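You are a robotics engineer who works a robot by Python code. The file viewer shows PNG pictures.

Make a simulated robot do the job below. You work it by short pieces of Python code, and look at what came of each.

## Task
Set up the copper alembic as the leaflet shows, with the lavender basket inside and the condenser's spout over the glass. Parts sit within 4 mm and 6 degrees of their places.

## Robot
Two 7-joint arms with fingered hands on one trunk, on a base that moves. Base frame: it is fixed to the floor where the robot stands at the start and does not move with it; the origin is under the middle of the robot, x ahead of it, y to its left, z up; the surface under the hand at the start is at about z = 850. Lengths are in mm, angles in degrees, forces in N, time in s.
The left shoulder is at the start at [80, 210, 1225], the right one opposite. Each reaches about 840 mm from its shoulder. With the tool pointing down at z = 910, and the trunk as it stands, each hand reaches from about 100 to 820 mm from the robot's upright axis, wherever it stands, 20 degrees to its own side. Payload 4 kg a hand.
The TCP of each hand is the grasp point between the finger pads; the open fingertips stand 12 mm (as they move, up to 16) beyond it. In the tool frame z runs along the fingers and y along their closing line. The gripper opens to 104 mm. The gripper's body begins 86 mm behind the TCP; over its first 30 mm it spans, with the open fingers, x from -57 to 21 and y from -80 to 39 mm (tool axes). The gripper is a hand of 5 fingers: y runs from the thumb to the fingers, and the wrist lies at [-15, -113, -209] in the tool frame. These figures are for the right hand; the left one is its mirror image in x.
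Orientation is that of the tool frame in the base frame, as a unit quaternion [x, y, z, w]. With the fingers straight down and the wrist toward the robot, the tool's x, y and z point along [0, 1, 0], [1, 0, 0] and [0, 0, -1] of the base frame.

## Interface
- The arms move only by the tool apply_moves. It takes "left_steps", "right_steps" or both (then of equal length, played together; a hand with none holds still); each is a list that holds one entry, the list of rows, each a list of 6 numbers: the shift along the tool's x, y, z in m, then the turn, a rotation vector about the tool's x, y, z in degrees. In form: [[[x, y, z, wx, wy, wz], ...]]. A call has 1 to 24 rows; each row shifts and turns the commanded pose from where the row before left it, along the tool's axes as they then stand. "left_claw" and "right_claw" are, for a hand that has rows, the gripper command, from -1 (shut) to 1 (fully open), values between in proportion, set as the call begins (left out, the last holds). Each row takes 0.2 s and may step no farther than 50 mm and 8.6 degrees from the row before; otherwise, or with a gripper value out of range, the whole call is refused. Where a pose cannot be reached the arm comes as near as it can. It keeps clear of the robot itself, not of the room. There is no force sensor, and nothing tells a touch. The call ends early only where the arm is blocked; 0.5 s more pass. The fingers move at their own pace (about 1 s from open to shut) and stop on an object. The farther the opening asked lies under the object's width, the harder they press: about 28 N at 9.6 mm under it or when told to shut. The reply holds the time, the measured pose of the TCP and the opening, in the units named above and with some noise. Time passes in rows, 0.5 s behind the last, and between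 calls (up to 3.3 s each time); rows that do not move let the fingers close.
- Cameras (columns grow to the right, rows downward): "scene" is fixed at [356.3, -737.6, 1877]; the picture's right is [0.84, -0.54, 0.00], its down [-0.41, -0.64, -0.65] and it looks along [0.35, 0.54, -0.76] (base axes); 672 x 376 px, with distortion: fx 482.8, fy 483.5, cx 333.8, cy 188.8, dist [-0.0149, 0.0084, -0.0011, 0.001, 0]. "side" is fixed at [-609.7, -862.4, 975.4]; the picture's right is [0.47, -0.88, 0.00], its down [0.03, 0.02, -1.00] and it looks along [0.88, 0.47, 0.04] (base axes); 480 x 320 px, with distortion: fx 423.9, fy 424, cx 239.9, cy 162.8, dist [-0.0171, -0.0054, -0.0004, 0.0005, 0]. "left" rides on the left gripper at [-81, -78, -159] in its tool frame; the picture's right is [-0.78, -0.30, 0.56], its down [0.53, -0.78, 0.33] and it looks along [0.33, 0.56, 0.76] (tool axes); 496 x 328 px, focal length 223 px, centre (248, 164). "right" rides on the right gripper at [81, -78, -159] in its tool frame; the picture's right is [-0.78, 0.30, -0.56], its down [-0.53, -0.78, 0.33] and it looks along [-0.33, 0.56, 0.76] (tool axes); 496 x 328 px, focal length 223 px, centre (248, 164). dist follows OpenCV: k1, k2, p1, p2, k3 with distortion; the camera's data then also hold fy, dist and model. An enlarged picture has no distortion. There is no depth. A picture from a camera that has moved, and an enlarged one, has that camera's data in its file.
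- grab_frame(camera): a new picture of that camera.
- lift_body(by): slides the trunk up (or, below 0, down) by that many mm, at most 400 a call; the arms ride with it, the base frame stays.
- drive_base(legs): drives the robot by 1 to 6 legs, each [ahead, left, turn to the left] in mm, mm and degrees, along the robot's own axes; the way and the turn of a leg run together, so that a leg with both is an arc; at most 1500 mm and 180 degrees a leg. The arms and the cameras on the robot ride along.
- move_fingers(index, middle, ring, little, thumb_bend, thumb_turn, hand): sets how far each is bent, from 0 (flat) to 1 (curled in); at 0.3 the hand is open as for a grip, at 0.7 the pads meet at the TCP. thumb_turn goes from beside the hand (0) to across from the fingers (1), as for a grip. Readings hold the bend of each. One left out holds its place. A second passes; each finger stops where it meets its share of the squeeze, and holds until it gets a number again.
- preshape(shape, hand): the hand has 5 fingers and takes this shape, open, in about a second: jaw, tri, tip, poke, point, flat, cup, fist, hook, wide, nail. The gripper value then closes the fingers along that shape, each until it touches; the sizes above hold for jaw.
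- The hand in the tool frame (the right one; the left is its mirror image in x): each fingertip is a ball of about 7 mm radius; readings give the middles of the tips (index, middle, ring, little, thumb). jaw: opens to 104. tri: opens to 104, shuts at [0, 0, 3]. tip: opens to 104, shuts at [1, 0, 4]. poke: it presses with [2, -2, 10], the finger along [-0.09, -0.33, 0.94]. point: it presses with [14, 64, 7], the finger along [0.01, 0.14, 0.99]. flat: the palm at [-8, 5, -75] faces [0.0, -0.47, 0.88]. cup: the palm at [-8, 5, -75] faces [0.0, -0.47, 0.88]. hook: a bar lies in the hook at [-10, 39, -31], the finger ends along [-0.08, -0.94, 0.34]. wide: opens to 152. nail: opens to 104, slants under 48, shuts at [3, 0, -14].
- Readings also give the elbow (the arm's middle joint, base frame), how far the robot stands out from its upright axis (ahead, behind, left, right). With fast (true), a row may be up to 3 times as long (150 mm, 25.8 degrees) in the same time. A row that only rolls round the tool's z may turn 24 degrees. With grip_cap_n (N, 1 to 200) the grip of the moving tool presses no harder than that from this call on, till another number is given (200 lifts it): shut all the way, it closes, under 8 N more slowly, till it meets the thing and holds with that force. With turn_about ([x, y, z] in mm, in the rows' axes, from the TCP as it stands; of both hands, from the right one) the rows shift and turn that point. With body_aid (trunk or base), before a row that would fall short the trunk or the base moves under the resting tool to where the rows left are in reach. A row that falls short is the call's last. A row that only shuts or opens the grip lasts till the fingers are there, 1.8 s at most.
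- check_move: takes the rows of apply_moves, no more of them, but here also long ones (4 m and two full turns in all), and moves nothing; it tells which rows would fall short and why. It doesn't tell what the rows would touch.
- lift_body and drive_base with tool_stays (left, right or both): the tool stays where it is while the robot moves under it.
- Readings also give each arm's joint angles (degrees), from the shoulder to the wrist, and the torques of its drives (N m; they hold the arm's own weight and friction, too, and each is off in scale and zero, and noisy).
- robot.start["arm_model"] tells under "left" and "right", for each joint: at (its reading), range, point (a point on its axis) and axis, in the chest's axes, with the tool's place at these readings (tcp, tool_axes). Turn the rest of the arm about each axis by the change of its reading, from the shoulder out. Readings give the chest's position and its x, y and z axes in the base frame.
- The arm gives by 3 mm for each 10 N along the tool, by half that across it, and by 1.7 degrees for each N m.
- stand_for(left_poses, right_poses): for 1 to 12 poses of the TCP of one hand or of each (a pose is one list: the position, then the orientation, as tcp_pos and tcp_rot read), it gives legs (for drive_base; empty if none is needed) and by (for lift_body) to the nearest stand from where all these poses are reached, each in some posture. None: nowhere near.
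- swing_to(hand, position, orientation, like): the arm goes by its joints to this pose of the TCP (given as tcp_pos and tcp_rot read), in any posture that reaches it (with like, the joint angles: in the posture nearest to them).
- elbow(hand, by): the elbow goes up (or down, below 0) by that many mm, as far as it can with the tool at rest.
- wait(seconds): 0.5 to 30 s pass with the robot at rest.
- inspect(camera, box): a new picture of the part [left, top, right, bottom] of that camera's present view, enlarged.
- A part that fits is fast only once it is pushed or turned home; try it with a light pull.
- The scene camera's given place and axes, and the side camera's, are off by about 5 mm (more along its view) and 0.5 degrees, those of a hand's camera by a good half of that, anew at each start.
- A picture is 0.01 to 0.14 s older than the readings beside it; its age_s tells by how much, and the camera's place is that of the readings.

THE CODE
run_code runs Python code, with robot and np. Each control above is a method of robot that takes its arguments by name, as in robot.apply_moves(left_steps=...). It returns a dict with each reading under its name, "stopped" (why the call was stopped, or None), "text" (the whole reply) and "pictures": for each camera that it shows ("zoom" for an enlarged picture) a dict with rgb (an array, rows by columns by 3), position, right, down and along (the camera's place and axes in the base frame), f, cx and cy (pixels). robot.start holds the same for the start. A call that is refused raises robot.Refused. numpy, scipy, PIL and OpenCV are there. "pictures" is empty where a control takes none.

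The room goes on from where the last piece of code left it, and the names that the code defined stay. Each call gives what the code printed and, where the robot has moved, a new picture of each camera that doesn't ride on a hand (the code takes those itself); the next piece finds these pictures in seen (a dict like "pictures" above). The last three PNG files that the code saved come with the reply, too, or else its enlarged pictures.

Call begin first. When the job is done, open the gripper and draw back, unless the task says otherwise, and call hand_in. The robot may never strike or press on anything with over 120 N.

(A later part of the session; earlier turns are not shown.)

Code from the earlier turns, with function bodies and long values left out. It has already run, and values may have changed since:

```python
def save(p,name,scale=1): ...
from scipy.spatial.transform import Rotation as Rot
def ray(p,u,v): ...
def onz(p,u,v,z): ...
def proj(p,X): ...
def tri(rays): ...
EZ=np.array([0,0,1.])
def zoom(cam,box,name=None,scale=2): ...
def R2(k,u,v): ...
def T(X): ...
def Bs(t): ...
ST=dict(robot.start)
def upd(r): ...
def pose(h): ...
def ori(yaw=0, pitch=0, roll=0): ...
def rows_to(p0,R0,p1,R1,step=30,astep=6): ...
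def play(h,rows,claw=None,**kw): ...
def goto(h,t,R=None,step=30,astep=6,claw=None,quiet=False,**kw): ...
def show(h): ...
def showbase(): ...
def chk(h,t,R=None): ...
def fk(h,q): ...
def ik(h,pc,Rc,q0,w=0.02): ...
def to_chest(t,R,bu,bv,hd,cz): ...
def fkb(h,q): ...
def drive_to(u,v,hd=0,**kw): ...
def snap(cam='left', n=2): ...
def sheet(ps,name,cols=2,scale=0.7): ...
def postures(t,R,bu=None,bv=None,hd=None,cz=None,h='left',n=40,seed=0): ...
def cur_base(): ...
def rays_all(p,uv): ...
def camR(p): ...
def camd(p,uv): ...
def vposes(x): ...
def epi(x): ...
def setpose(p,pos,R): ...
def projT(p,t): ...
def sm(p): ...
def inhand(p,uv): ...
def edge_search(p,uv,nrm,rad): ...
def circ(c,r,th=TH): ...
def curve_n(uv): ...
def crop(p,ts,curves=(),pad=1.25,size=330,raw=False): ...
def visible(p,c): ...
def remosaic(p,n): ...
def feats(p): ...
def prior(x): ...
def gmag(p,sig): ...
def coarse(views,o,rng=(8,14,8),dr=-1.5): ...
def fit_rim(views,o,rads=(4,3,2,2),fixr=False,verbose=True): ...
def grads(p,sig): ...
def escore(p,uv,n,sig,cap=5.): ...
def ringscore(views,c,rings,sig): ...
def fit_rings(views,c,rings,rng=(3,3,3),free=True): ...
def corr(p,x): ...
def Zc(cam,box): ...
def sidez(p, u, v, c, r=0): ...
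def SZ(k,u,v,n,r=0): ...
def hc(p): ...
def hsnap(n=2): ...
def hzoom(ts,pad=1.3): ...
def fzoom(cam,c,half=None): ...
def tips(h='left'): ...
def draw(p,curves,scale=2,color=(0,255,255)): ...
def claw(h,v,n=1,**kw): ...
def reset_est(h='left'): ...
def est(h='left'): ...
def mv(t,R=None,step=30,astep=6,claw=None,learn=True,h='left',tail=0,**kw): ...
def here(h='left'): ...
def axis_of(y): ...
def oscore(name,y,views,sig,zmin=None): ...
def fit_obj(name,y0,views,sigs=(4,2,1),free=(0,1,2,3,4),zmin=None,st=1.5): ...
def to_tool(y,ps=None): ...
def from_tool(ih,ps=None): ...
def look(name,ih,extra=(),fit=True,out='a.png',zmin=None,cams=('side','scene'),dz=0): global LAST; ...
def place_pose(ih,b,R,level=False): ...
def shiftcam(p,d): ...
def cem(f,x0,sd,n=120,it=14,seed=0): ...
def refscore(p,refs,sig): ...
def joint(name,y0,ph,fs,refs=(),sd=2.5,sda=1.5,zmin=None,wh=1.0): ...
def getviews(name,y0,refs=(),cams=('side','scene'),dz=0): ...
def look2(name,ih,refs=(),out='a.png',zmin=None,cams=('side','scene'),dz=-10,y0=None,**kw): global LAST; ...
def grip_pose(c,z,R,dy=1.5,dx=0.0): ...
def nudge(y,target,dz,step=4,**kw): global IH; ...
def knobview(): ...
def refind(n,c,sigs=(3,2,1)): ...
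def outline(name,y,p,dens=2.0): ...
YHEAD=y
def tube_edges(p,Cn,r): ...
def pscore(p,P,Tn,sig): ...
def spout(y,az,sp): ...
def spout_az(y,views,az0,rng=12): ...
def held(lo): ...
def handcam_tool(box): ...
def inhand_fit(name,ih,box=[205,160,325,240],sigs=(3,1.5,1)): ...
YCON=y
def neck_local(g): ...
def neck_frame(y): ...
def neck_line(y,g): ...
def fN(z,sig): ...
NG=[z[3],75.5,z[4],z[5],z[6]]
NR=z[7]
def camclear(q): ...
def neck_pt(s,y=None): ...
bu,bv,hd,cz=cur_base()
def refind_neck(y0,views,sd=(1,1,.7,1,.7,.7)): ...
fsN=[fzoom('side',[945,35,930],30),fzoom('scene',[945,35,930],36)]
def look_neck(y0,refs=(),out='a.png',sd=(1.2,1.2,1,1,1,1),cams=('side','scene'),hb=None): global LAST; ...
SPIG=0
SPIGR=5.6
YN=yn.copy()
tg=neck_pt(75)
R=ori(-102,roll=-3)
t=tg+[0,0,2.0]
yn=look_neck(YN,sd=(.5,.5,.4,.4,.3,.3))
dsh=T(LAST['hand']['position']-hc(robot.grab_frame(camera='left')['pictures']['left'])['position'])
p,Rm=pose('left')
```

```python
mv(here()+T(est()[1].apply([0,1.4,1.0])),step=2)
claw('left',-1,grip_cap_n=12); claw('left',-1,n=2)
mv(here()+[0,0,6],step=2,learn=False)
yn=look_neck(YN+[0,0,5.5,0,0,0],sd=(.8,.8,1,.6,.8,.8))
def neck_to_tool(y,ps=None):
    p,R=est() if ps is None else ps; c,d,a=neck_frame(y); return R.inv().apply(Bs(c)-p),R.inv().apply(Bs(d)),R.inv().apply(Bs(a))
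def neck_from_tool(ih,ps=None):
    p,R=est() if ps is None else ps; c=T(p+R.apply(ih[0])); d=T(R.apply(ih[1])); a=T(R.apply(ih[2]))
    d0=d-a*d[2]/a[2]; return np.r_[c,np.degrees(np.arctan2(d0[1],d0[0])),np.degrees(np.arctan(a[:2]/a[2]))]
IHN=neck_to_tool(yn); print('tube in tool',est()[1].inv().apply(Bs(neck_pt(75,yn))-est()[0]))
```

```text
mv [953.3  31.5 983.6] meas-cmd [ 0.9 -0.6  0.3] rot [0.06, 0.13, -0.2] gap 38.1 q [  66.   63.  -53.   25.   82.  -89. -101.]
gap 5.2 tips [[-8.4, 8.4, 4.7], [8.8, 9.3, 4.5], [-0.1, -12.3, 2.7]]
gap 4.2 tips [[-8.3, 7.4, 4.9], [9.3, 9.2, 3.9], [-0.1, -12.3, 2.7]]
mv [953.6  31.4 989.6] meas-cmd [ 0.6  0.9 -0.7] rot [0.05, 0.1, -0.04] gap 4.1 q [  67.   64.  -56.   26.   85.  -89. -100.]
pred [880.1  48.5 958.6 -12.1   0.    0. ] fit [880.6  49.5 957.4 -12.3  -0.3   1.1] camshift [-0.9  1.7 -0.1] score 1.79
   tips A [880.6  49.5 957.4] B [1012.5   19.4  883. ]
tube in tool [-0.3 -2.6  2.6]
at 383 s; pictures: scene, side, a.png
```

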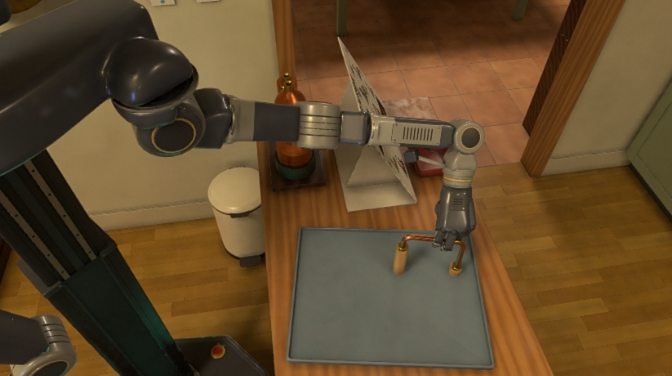

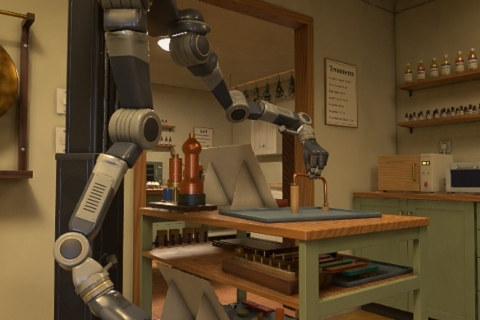

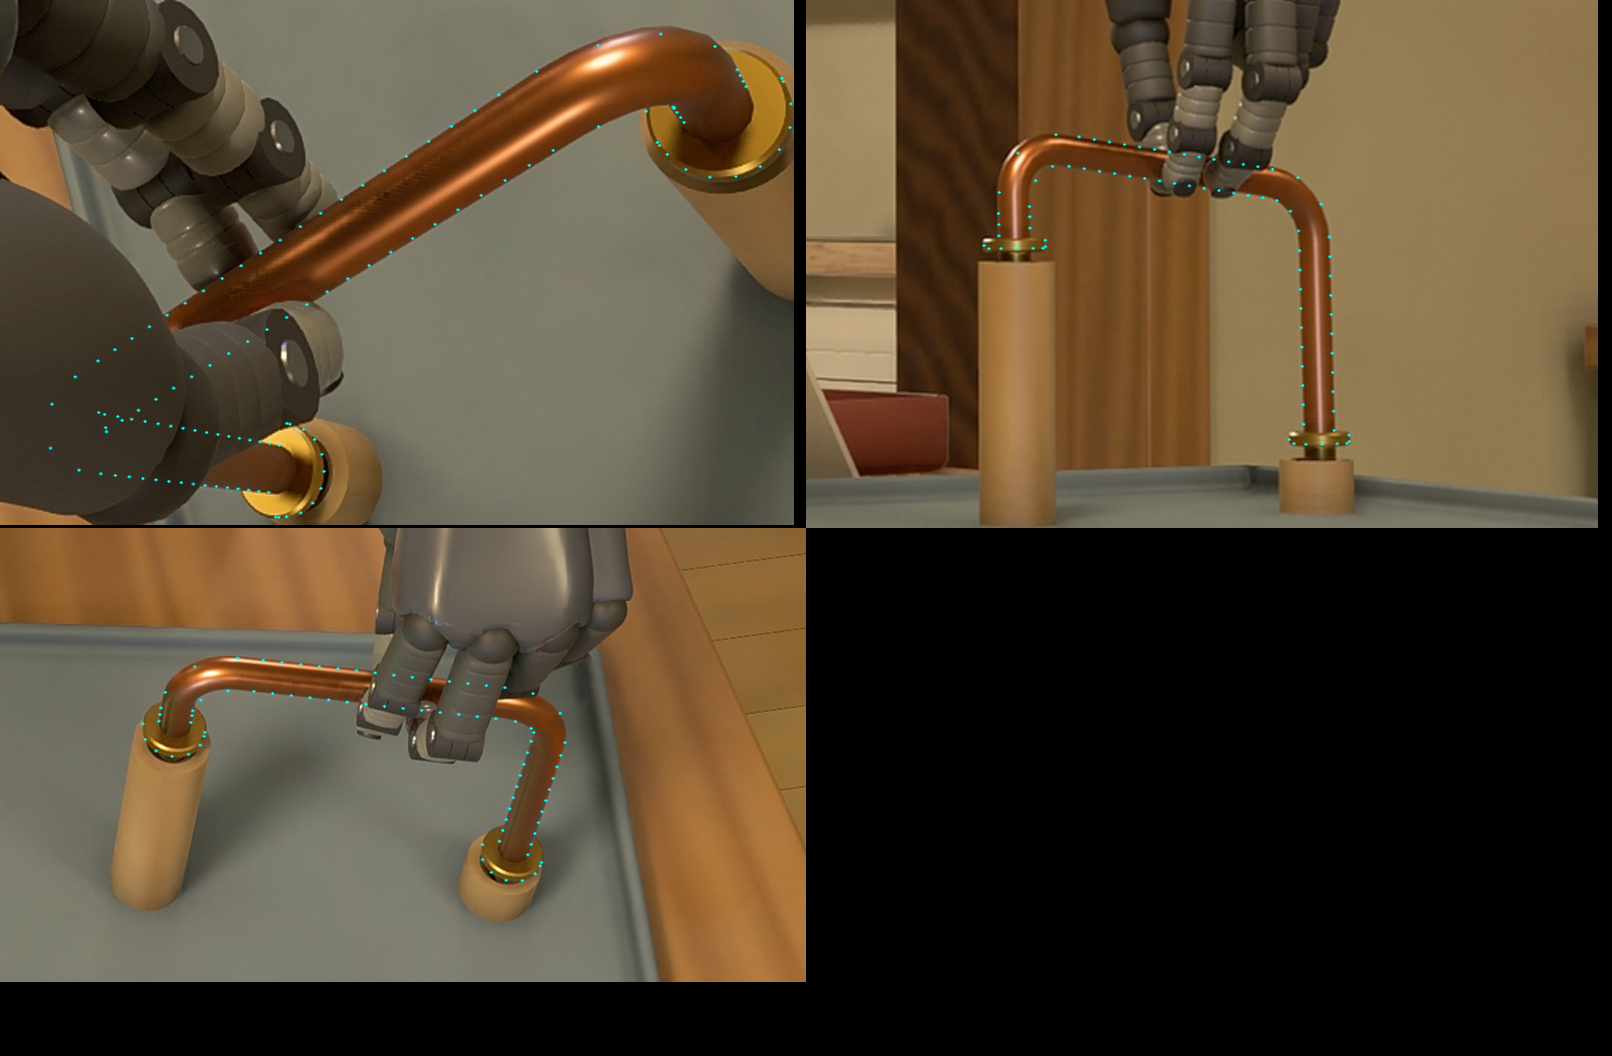

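```python
mv(here()+[0,0,14],step=2.5,learn=False)
yn=look_neck(neck_from_tool(IHN),sd=(1.2,1.2,1,1.2,1.5,1.5))
IHN=neck_to_tool(yn); print('tube in tool',est()[1].inv().apply(Bs(neck_pt(75,yn))-est()[0]),ST['left_fingertips'])
save(LAST['fixed'][0],'b.png',3)
```

```text
mv [ 953.6   31.4 1003.6] meas-cmd [ 0.9 -0.  -0.3] rot [0.04, 0.1, -0.15] gap 4.1 q [ 68.  64. -56.  29.  85. -90. -98.]
pred [880.6  49.5 971.4 -12.3  -0.3   1.1] fit [881.3  50.6 971.6 -13.6  -0.5  -0.3] camshift [-0.7  0.9  0.1] score 1.81
   tips A [881.3  50.6 971.6] B [1012.9   19.4  897.2]
tube in tool [ 0.2 -1.5  2.4] [[-8.3, 7.4, 4.9], [9.3, 9.2, 3.9], [25.6, -5.7, -66.4], [36.6, -5.3, -70.8], [-0.1, -12.3, 2.7]]
at 384 s; pictures: scene, side, a.png, b.png
```

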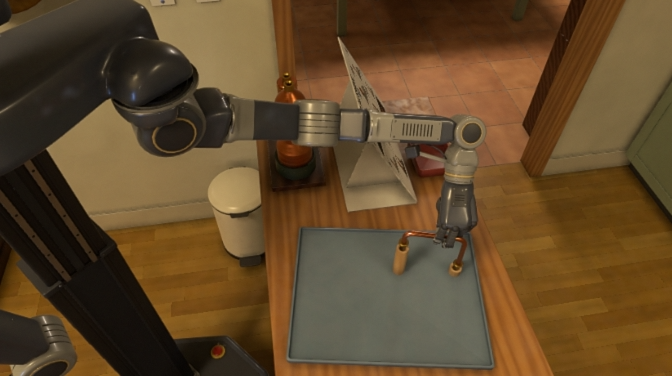

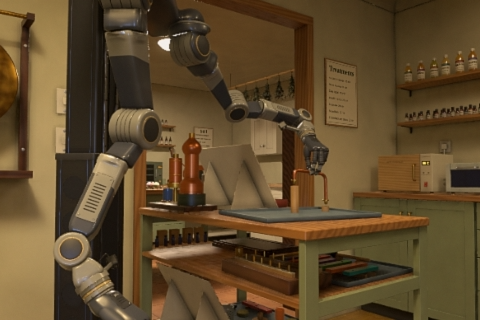

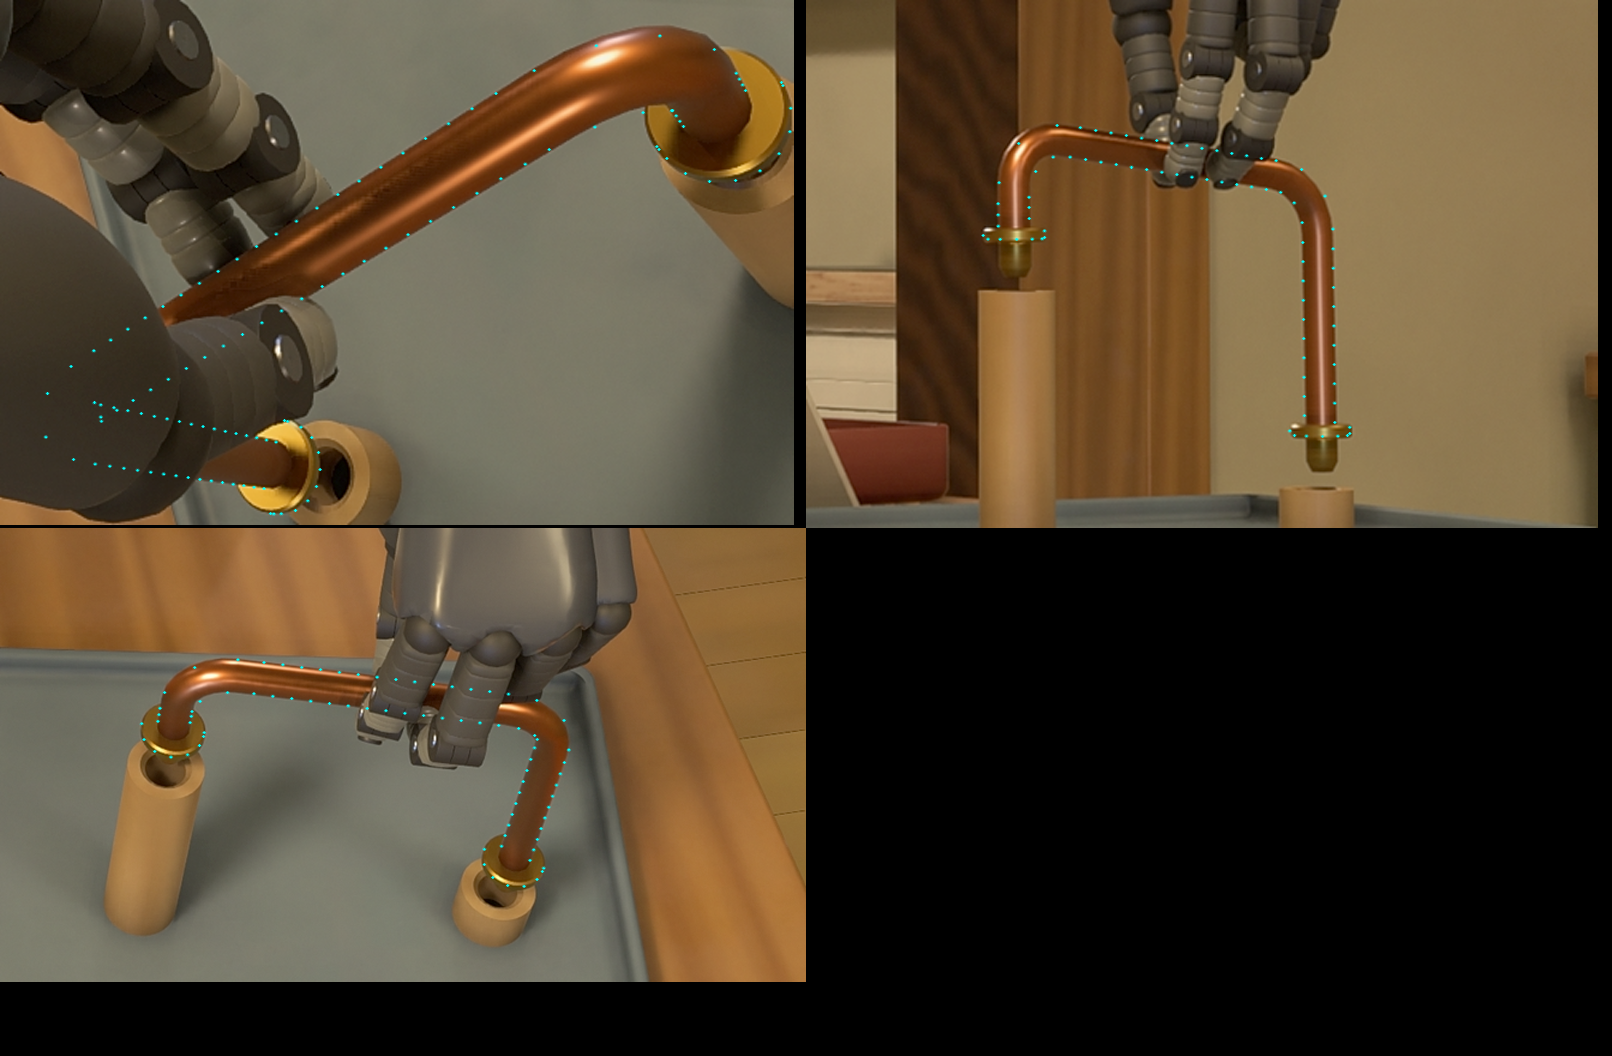

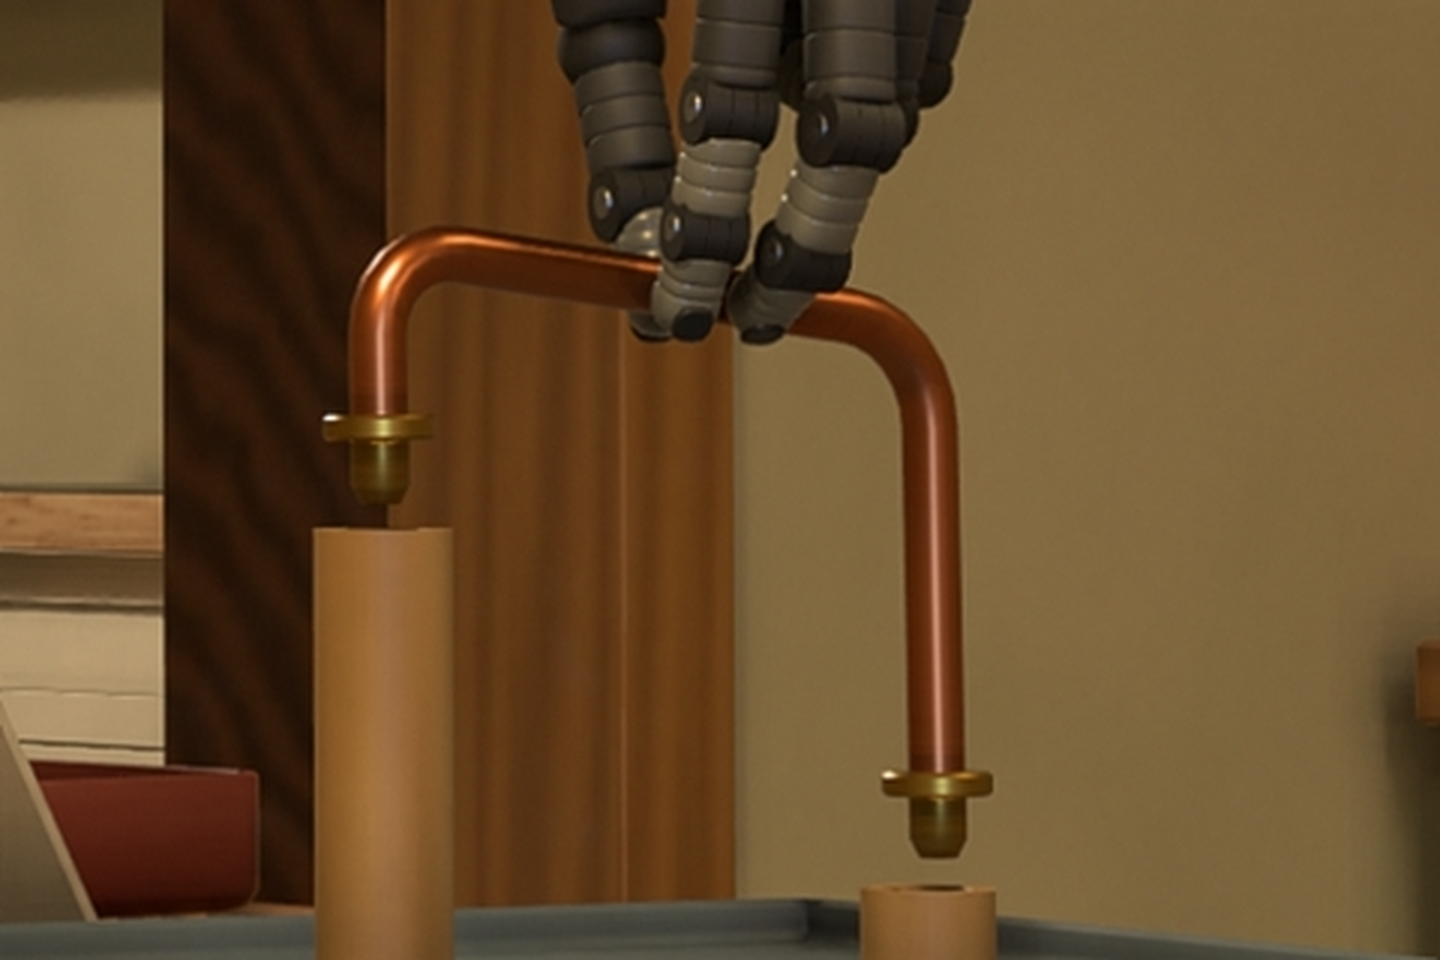

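```python
SPIG=13.0; SPIGR=5.9
R=est()[1]
mv(here()+[0,0,40],step=10)
mv([925,15,1105],step=12)
if held(2.5): mv([780,-100,1150],ori(-92,roll=-3),step=15,astep=3)
if held(2.5): mv([650,-190,1165],ori(-85,roll=-3),step=15,astep=3)
if held(2.5):
    upd(robot.lift_body(by=75)); reset_est(); show('left')
    drive_to(205,10,cur_base()[2]); drive_to(205,10,0); reset_est(); show('left')
for tt,yw in (([625,420,1300],0),([625,420,1300],-25),([678,497,1300],0),([678,497,1260],0),([678,497,1190],0)):
    for bu in (221,190):
        pc,Rc=to_chest(tt,ori(yw,roll=-3),bu,275,0,1455); q,e=ik('left',pc,Rc,[50,58,-62,115,45,-95,30]); print(tt,yw,bu,q,round(e,1),round(camclear(q)))
save(hsnap(),'a.png')
```

```text
mv [ 953.6   31.4 1043.6] meas-cmd [1.1 1.  1.7] rot [-0.05, -0.03, 0.07] gap 4.1 q [ 71.  66. -54.  35.  84. -94. -93.]
mv [ 925   15 1105] meas-cmd [-0.4 -0.4 -1. ] rot [0.07, -0.01, 0.05] gap 4.1 q [ 76.  66. -54.  53.  86. -99. -79.]
mv [ 780 -100 1150] meas-cmd [-1.7 -1.2 -1. ] rot [0.21, 0.21, 0.19] gap 5.1 q [ 80.  53. -59. 100.  79. -93. -34.]
mv [ 650 -190 1165] meas-cmd [ 0.9 -1.5 -2.2] rot [-0.05, 0.01, -0.26] gap 5.1 q [ 66.  50. -65. 121.  63. -90.   3.]
left T [ 651.9 -190.9 1237.8] yaw/tiltV/tiltU [-85.3  -0.   -3. ] gap 5.1 q [ 65.6  50.3 -65.4 121.2  62.8 -90.1   3. ] elbow [ 669.3  160.  1258.6]
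base [207.5   8.5] -50.1 chest z 1456.1 out [466.0, 270.0, 497.0, 336.0]
base [205.8   9.4] 0.10000000000000142 chest z 1455.6 out [469.0, 270.0, 499.0, 334.0]
left T [ 617.1  190.3 1237.7] yaw/tiltV/tiltU [-35.  -0.  -3.] gap 4.4 q [ 65.6  50.1 -65.5 121.5  62.4 -90.2   3.5] elbow [ 361.1  431.2 1257.4]
[625, 420, 1300] 0 221 [  40.    62.1  -56.6  128.7   45.6 -114.6   56.6] 0.0 114
[625, 420, 1300] 0 190 [  39.3   63.   -57.   122.5   44.3 -110.4   53.3] 0.0 114
[625, 420, 1300] -25 221 [  49.3   60.7  -55.   125.1   61.1 -101.    29.1] 0.0 114
[625, 420, 1300] -25 190 [ 47.   61.8 -55.1 118.7  59.8 -98.2  26. ] 0.0 114
[678, 497, 1300] 0 221 [  53.1   61.4  -54.4  118.1   49.2 -103.5   38. ] 0.0 114
[678, 497, 1300] 0 190 [  50.2   63.1  -54.6  111.5   48.1 -100.2   36.3] 0.0 114
[678, 497, 1260] 0 221 [ 56.7  54.4 -60.8 119.1  42.8 -98.5  35.5] 0.0 114
[678, 497, 1260] 0 190 [ 53.1  56.7 -60.  112.5  42.6 -95.4  34.4] 0.0 114
[678, 497, 1190] 0 221 [ 65.1  43.5 -73.7 117.9  32.3 -87.9  30.8] 0.0 114
[678, 497, 1190] 0 190 [ 59.3  46.2 -70.2 111.4  33.3 -85.7  30.7] 0.0 114
at 398 s; pictures: scene, side, a.png
```

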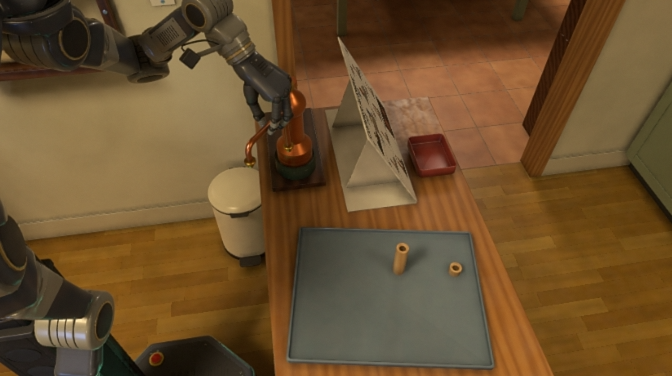

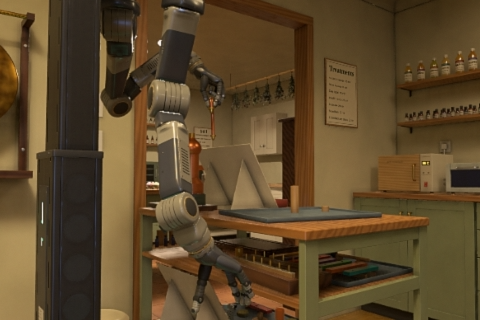

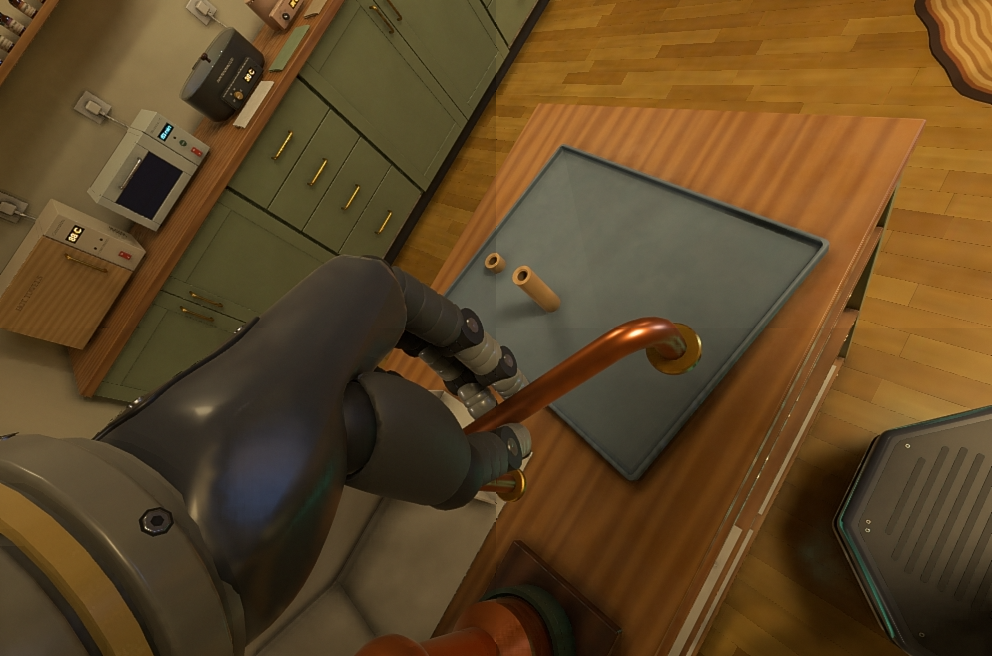

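```python
mv([625,190,1306],ori(-22,roll=-3),step=12,astep=3)
if held(2.5):
    drive_to(205,290,0); reset_est(); show('left')
    fs=[fzoom(cam,[678,480,1110],32) for cam in ('side','scene')]
    print(fit_obj('head',YHEAD,fs,sigs=(2,1),free=(0,1,2),zmin=1077)); print(fit_obj('cond',YCON,fs,sigs=(2,1),free=(0,1,2),zmin=963))
SA=np.array([677.2,421.7,1160.4]); SB=np.array([679.3,556.9,1084.8])
AZN=np.degrees(np.arctan2(*(SB-SA)[[1,0]])); print(AZN,np.hypot(*(SB-SA)[:2]))
def neck_target(ih,lift):
    d=np.array([np.cos(np.radians(AZN)),np.sin(np.radians(AZN)),0]); mid=(SA+SB)/2; c=np.r_[(mid-d*NG[0]/2)[:2],SA[2]+lift]
    A=np.stack([ih[1],np.cross(ih[2],ih[1]),ih[2]],1); Bm=np.stack([Bs(d),np.cross(EZ,Bs(d)),EZ],1); R=Rot.from_matrix(Bm@A.T)
    return T(Bs(c)-R.apply(ih[0])),R
t,R=neck_target(IHN,45); print(t)
mv([t[0],t[1]+3,1300],R,step=12,astep=3); mv(t,R,step=12)
nrefs=[circ(SA,12.5),circ(SA,9.4),circ(SB,12.5),circ(SB+[0,0,-18.3],26),circ(SA+[0,0,-16.9],12.5)]
yn=look_neck(neck_from_tool(IHN),nrefs,sd=(1.5,1.5,1.2,1.2,1.5,1.5))
```

```text
mv [ 625  190 1306] meas-cmd [ 0.3  0.4 -0.8] rot [-0.16, 0.12, 0.04] gap 4.3 q [ 56.  62. -54. 123.  65. -99.  25.]
base [206.9 288.6] -0.29999999999999716 chest z 1456.6 out [473.0, 270.0, 509.0, 337.0]
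left T [ 624.8  469.3 1306.3] yaw/tiltV/tiltU [-22.1   0.1  -3. ] gap 4.4 q [ 56.1  62.3 -54.3 122.8  64.5 -99.3  25.5] elbow [ 416.4  725.  1306.7]
(array([ 676.9,  422.2, 1061.4,    0.2,   -0.2]), np.float64(0.573))
(array([679.9, 558.3, 946.8,  -0.1,  -0.3]), np.float64(0.481))
89.11012232134102 135.21630818802885
[ 679.9  496.9 1236.9]
mv [ 679.9  499.9 1300. ] meas-cmd [ 1.   0.5 -1.5] rot [0.08, -0.3, -0.11] gap 4.8 q [  52.   63.  -57.  116.   49. -101.   41.]
mv [ 679.9  496.9 1236.9] meas-cmd [-2.6  1.5 -0.2] rot [0.17, 0.06, 0.2] gap 4.8 q [ 58.  54. -68. 117.  40. -92.  39.]
pred [ 676.4  422.5 1205.3   89.2    0.    -0.1] fit [ 678.1  422.5 1207.8   89.    -2.5    0.8] camshift [ 0.4 -1.   0.2] score 1.98
   tips A [ 678.7  422.3 1194.8] B [ 684.4  555.9 1117.5]
at 408 s; pictures: scene, side, a.png
```

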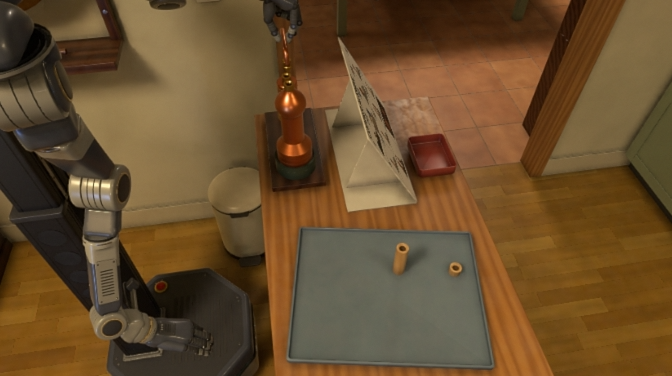

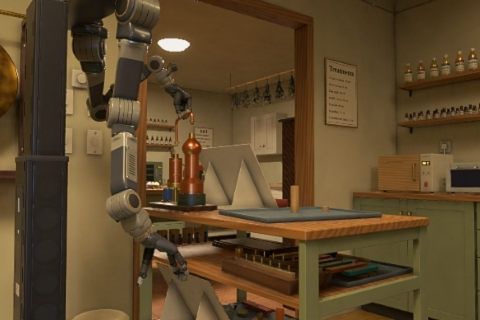

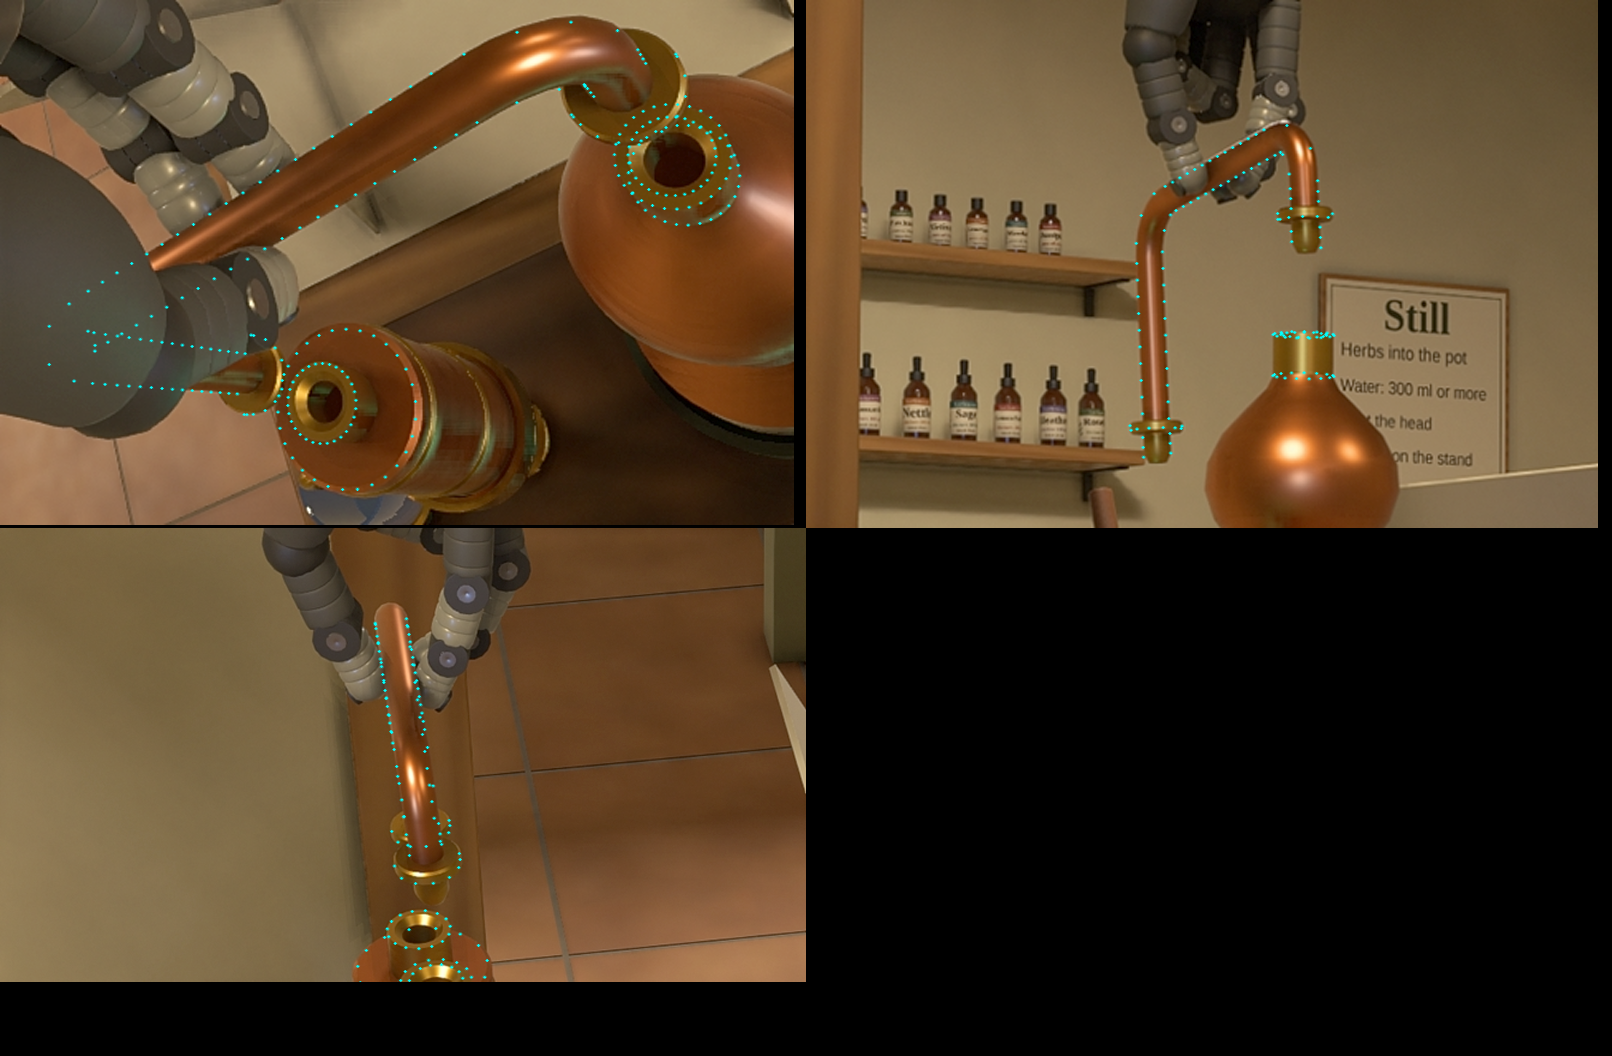

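```python
SB=np.array([679.5,557.2,1084.8]); AZN=np.degrees(np.arctan2(*(SB-SA)[[1,0]]))
nrefs=[circ(SA,12.5),circ(SA,9.4),circ(SB,12.5),circ(SB+[0,0,-18.3],26),circ(SA+[0,0,-16.9],12.5)]
IHN=neck_to_tool(yn)
t,R=neck_target(IHN,38); mv(t,R,step=4,astep=1)
t,R=neck_target(IHN,22); mv(t,R,step=5)
yn=look_neck(neck_from_tool(IHN),nrefs,sd=(1,1,1,.8,1,.8)); print('sockets',SA,SB)
```

```text
mv [ 679.3  496.7 1228.4] meas-cmd [-0.7  0.9 -0.9] rot [-0.48, 0.27, -0.17] gap 4.8 q [ 56.  54. -68. 115.  40. -94.  39.]
mv [ 679.3  496.7 1212.4] meas-cmd [ 1.4 -0.3  0.7] rot [-0.22, 0.25, -0.01] gap 4.8 q [ 57.  52. -70. 115.  38. -92.  38.]
pred [ 677.5  422.  1182.6   89.     0.1    0.1] fit [ 677.1  422.4 1184.5   88.9   -0.     0.5] camshift [-0.2 -0.  -0.5] score 1.91
   tips A [ 677.1  422.3 1171.5] B [ 679.8  556.3 1094.9]
sockets [ 677.2  421.7 1160.4] [ 679.5  557.2 1084.8]
at 410 s; pictures: scene, side, a.png
```

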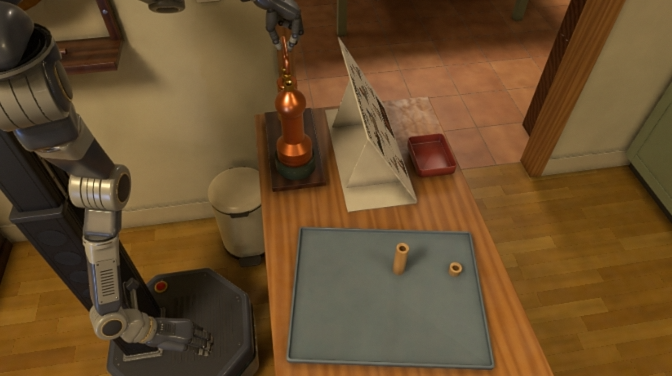

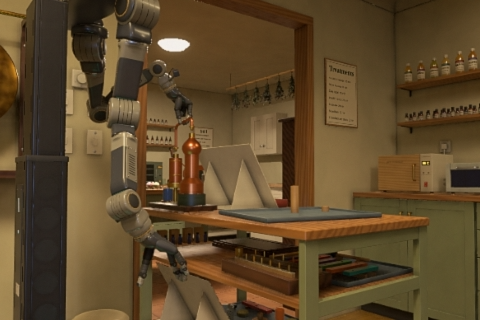

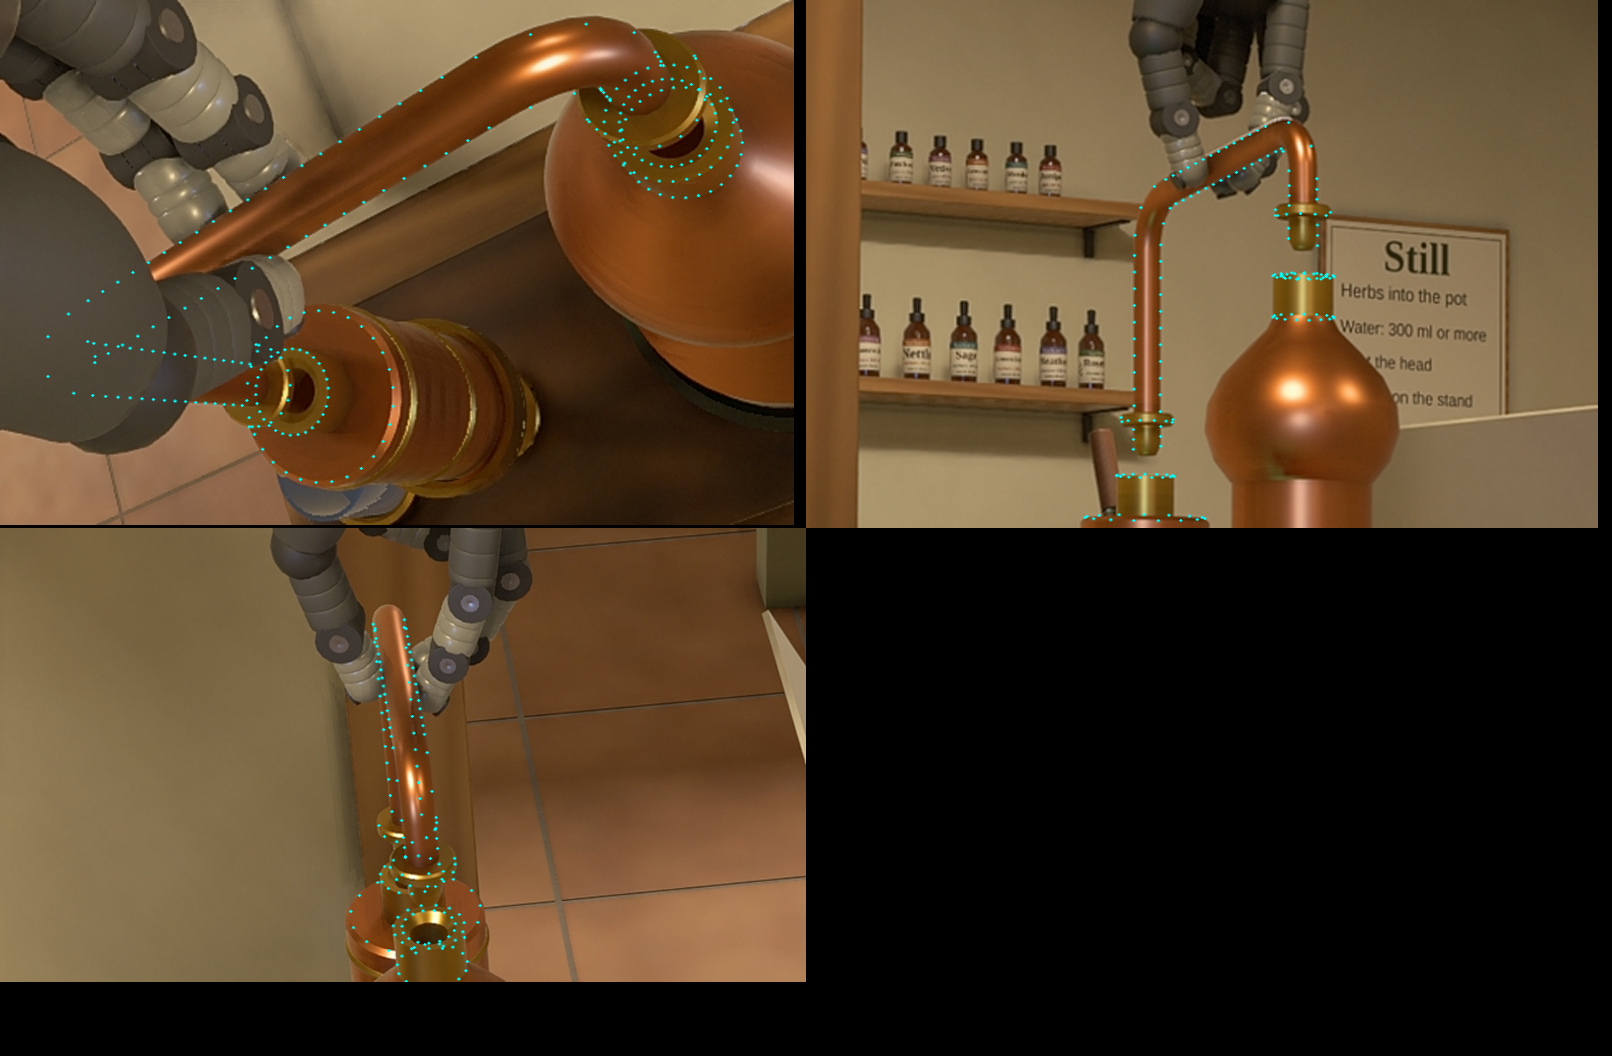

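```python
print(yn, SA, SB, NG, SPIG)
print(here())
print(est())
```

```text
[ 677.1  422.4 1184.5   88.9   -0.     0.5] [ 677.2  421.7 1160.4] [ 679.5  557.2 1084.8] [np.float64(134.7166486636313), 75.5, np.float64(39.62427960355764), np.float64(20.64564317641113), np.float64(20.55881158562639)] 13.0
[ 679.7  496.6 1212.6]
(array([ 823.2,  175.8, 1212.6]), Rotation.from_matrix(array([[ 0.4,  0.9, -0.1],
                            [ 0.9, -0.4, -0. ],
                            [-0. , -0. , -1. ]])))
at 410 s; pictures: none, as the robot has not moved
```

```python
IHN=neck_to_tool(yn)
t,R=neck_target(IHN,15)
print(t, (R*est()[1].inv()).as_rotvec(degrees=True))
mv(t,R,step=3,astep=1,learn=False)
yn2=look_neck(neck_from_tool(IHN),nrefs,sd=(0.8,0.8,0.8,0.6,0.6,0.6))
```

```text
[ 679.6  496.1 1204.1] [ 0.4 -0.2  0.1]
mv [ 679.6  496.1 1204.1] meas-cmd [ 0.1  0.6 -0.2] rot [-0.3, 0.08, -0.16] gap 4.3 q [ 58.  51. -72. 115.  36. -91.  38.]
pred [ 677.2  422.1 1175.4   89.    -0.    -0. ] fit [ 677.8  421.1 1176.1   89.3   -0.2    0.2] camshift [0.3 0.2 0.4] score 1.91
   tips A [ 677.9  421.  1163.1] B [ 679.9  555.4 1087.1]
at 411 s; pictures: scene, side, a.png
```

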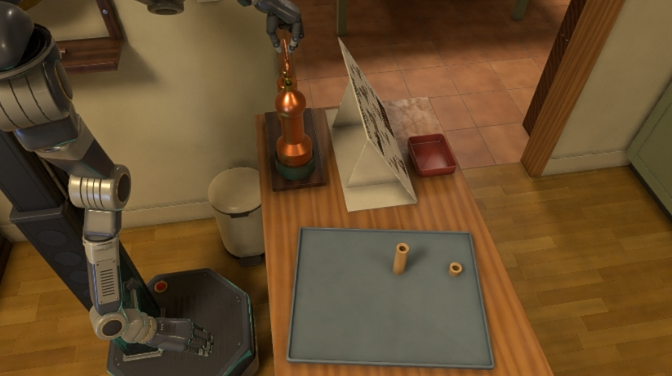

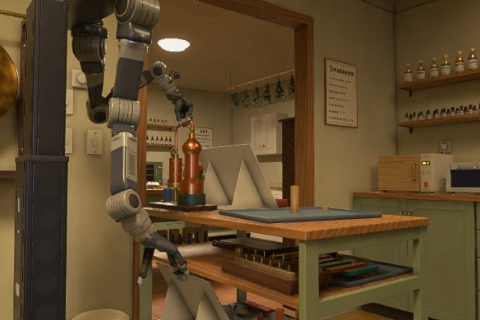

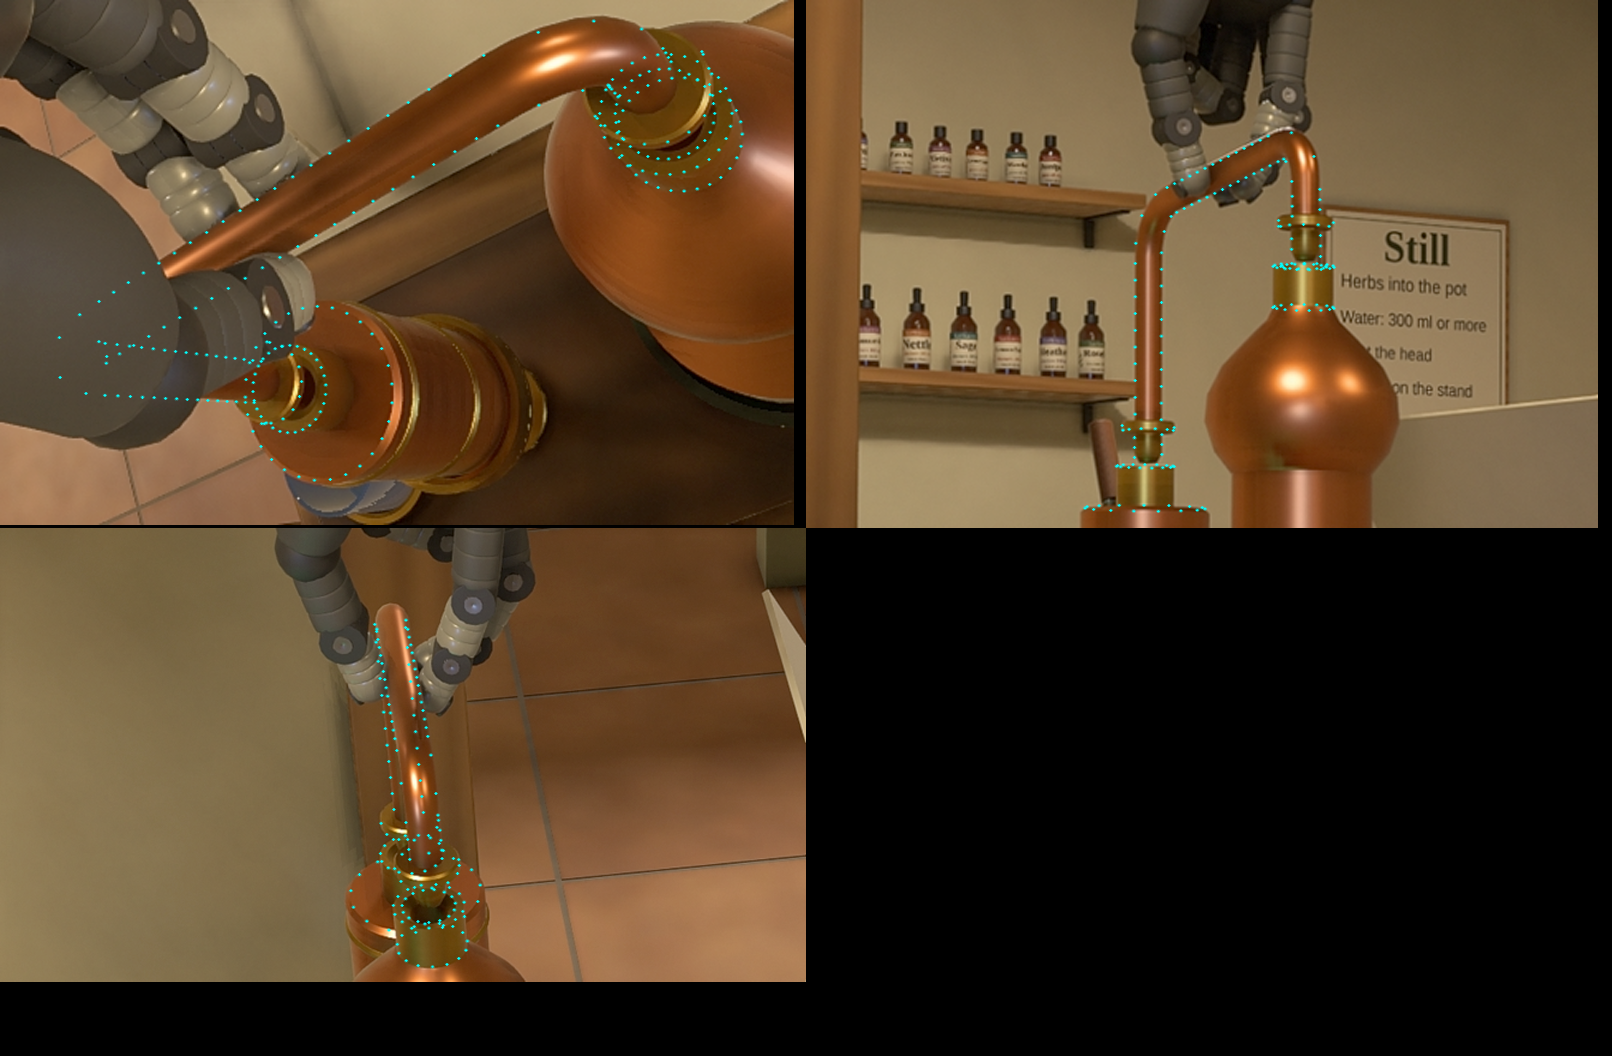

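```python
ya=0.6*yn2+0.4*neck_from_tool(IHN)
IHN=neck_to_tool(ya)
t,R=neck_target(IHN,7)
print(t, (R*est()[1].inv()).as_rotvec(degrees=True))
mv(t,R,step=1.5,astep=1,learn=False)
SPIG=6.5
yn3=look_neck(neck_from_tool(IHN),nrefs,sd=(0.8,0.8,0.8,0.6,0.6,0.6))
```

```text
[ 679.5  496.6 1195.9] [ 0.2  0.1 -0.2]
mv [ 679.5  496.6 1195.9] meas-cmd [-0.8  0.2 -0.5] rot [0.03, 0.04, -0.02] gap 4.3 q [ 58.  50. -73. 114.  35. -90.  38.]
pred [ 677.2  422.1 1167.4   89.     0.    -0. ] fit [ 677.8  421.7 1167.1   89.6   -0.7    0.2] camshift [-0.6 -0.7 -0. ] score 1.97
   tips A [ 677.9  421.7 1160.6] B [ 679.8  556.2 1084.7]
at 413 s; pictures: scene, side, a.png
```

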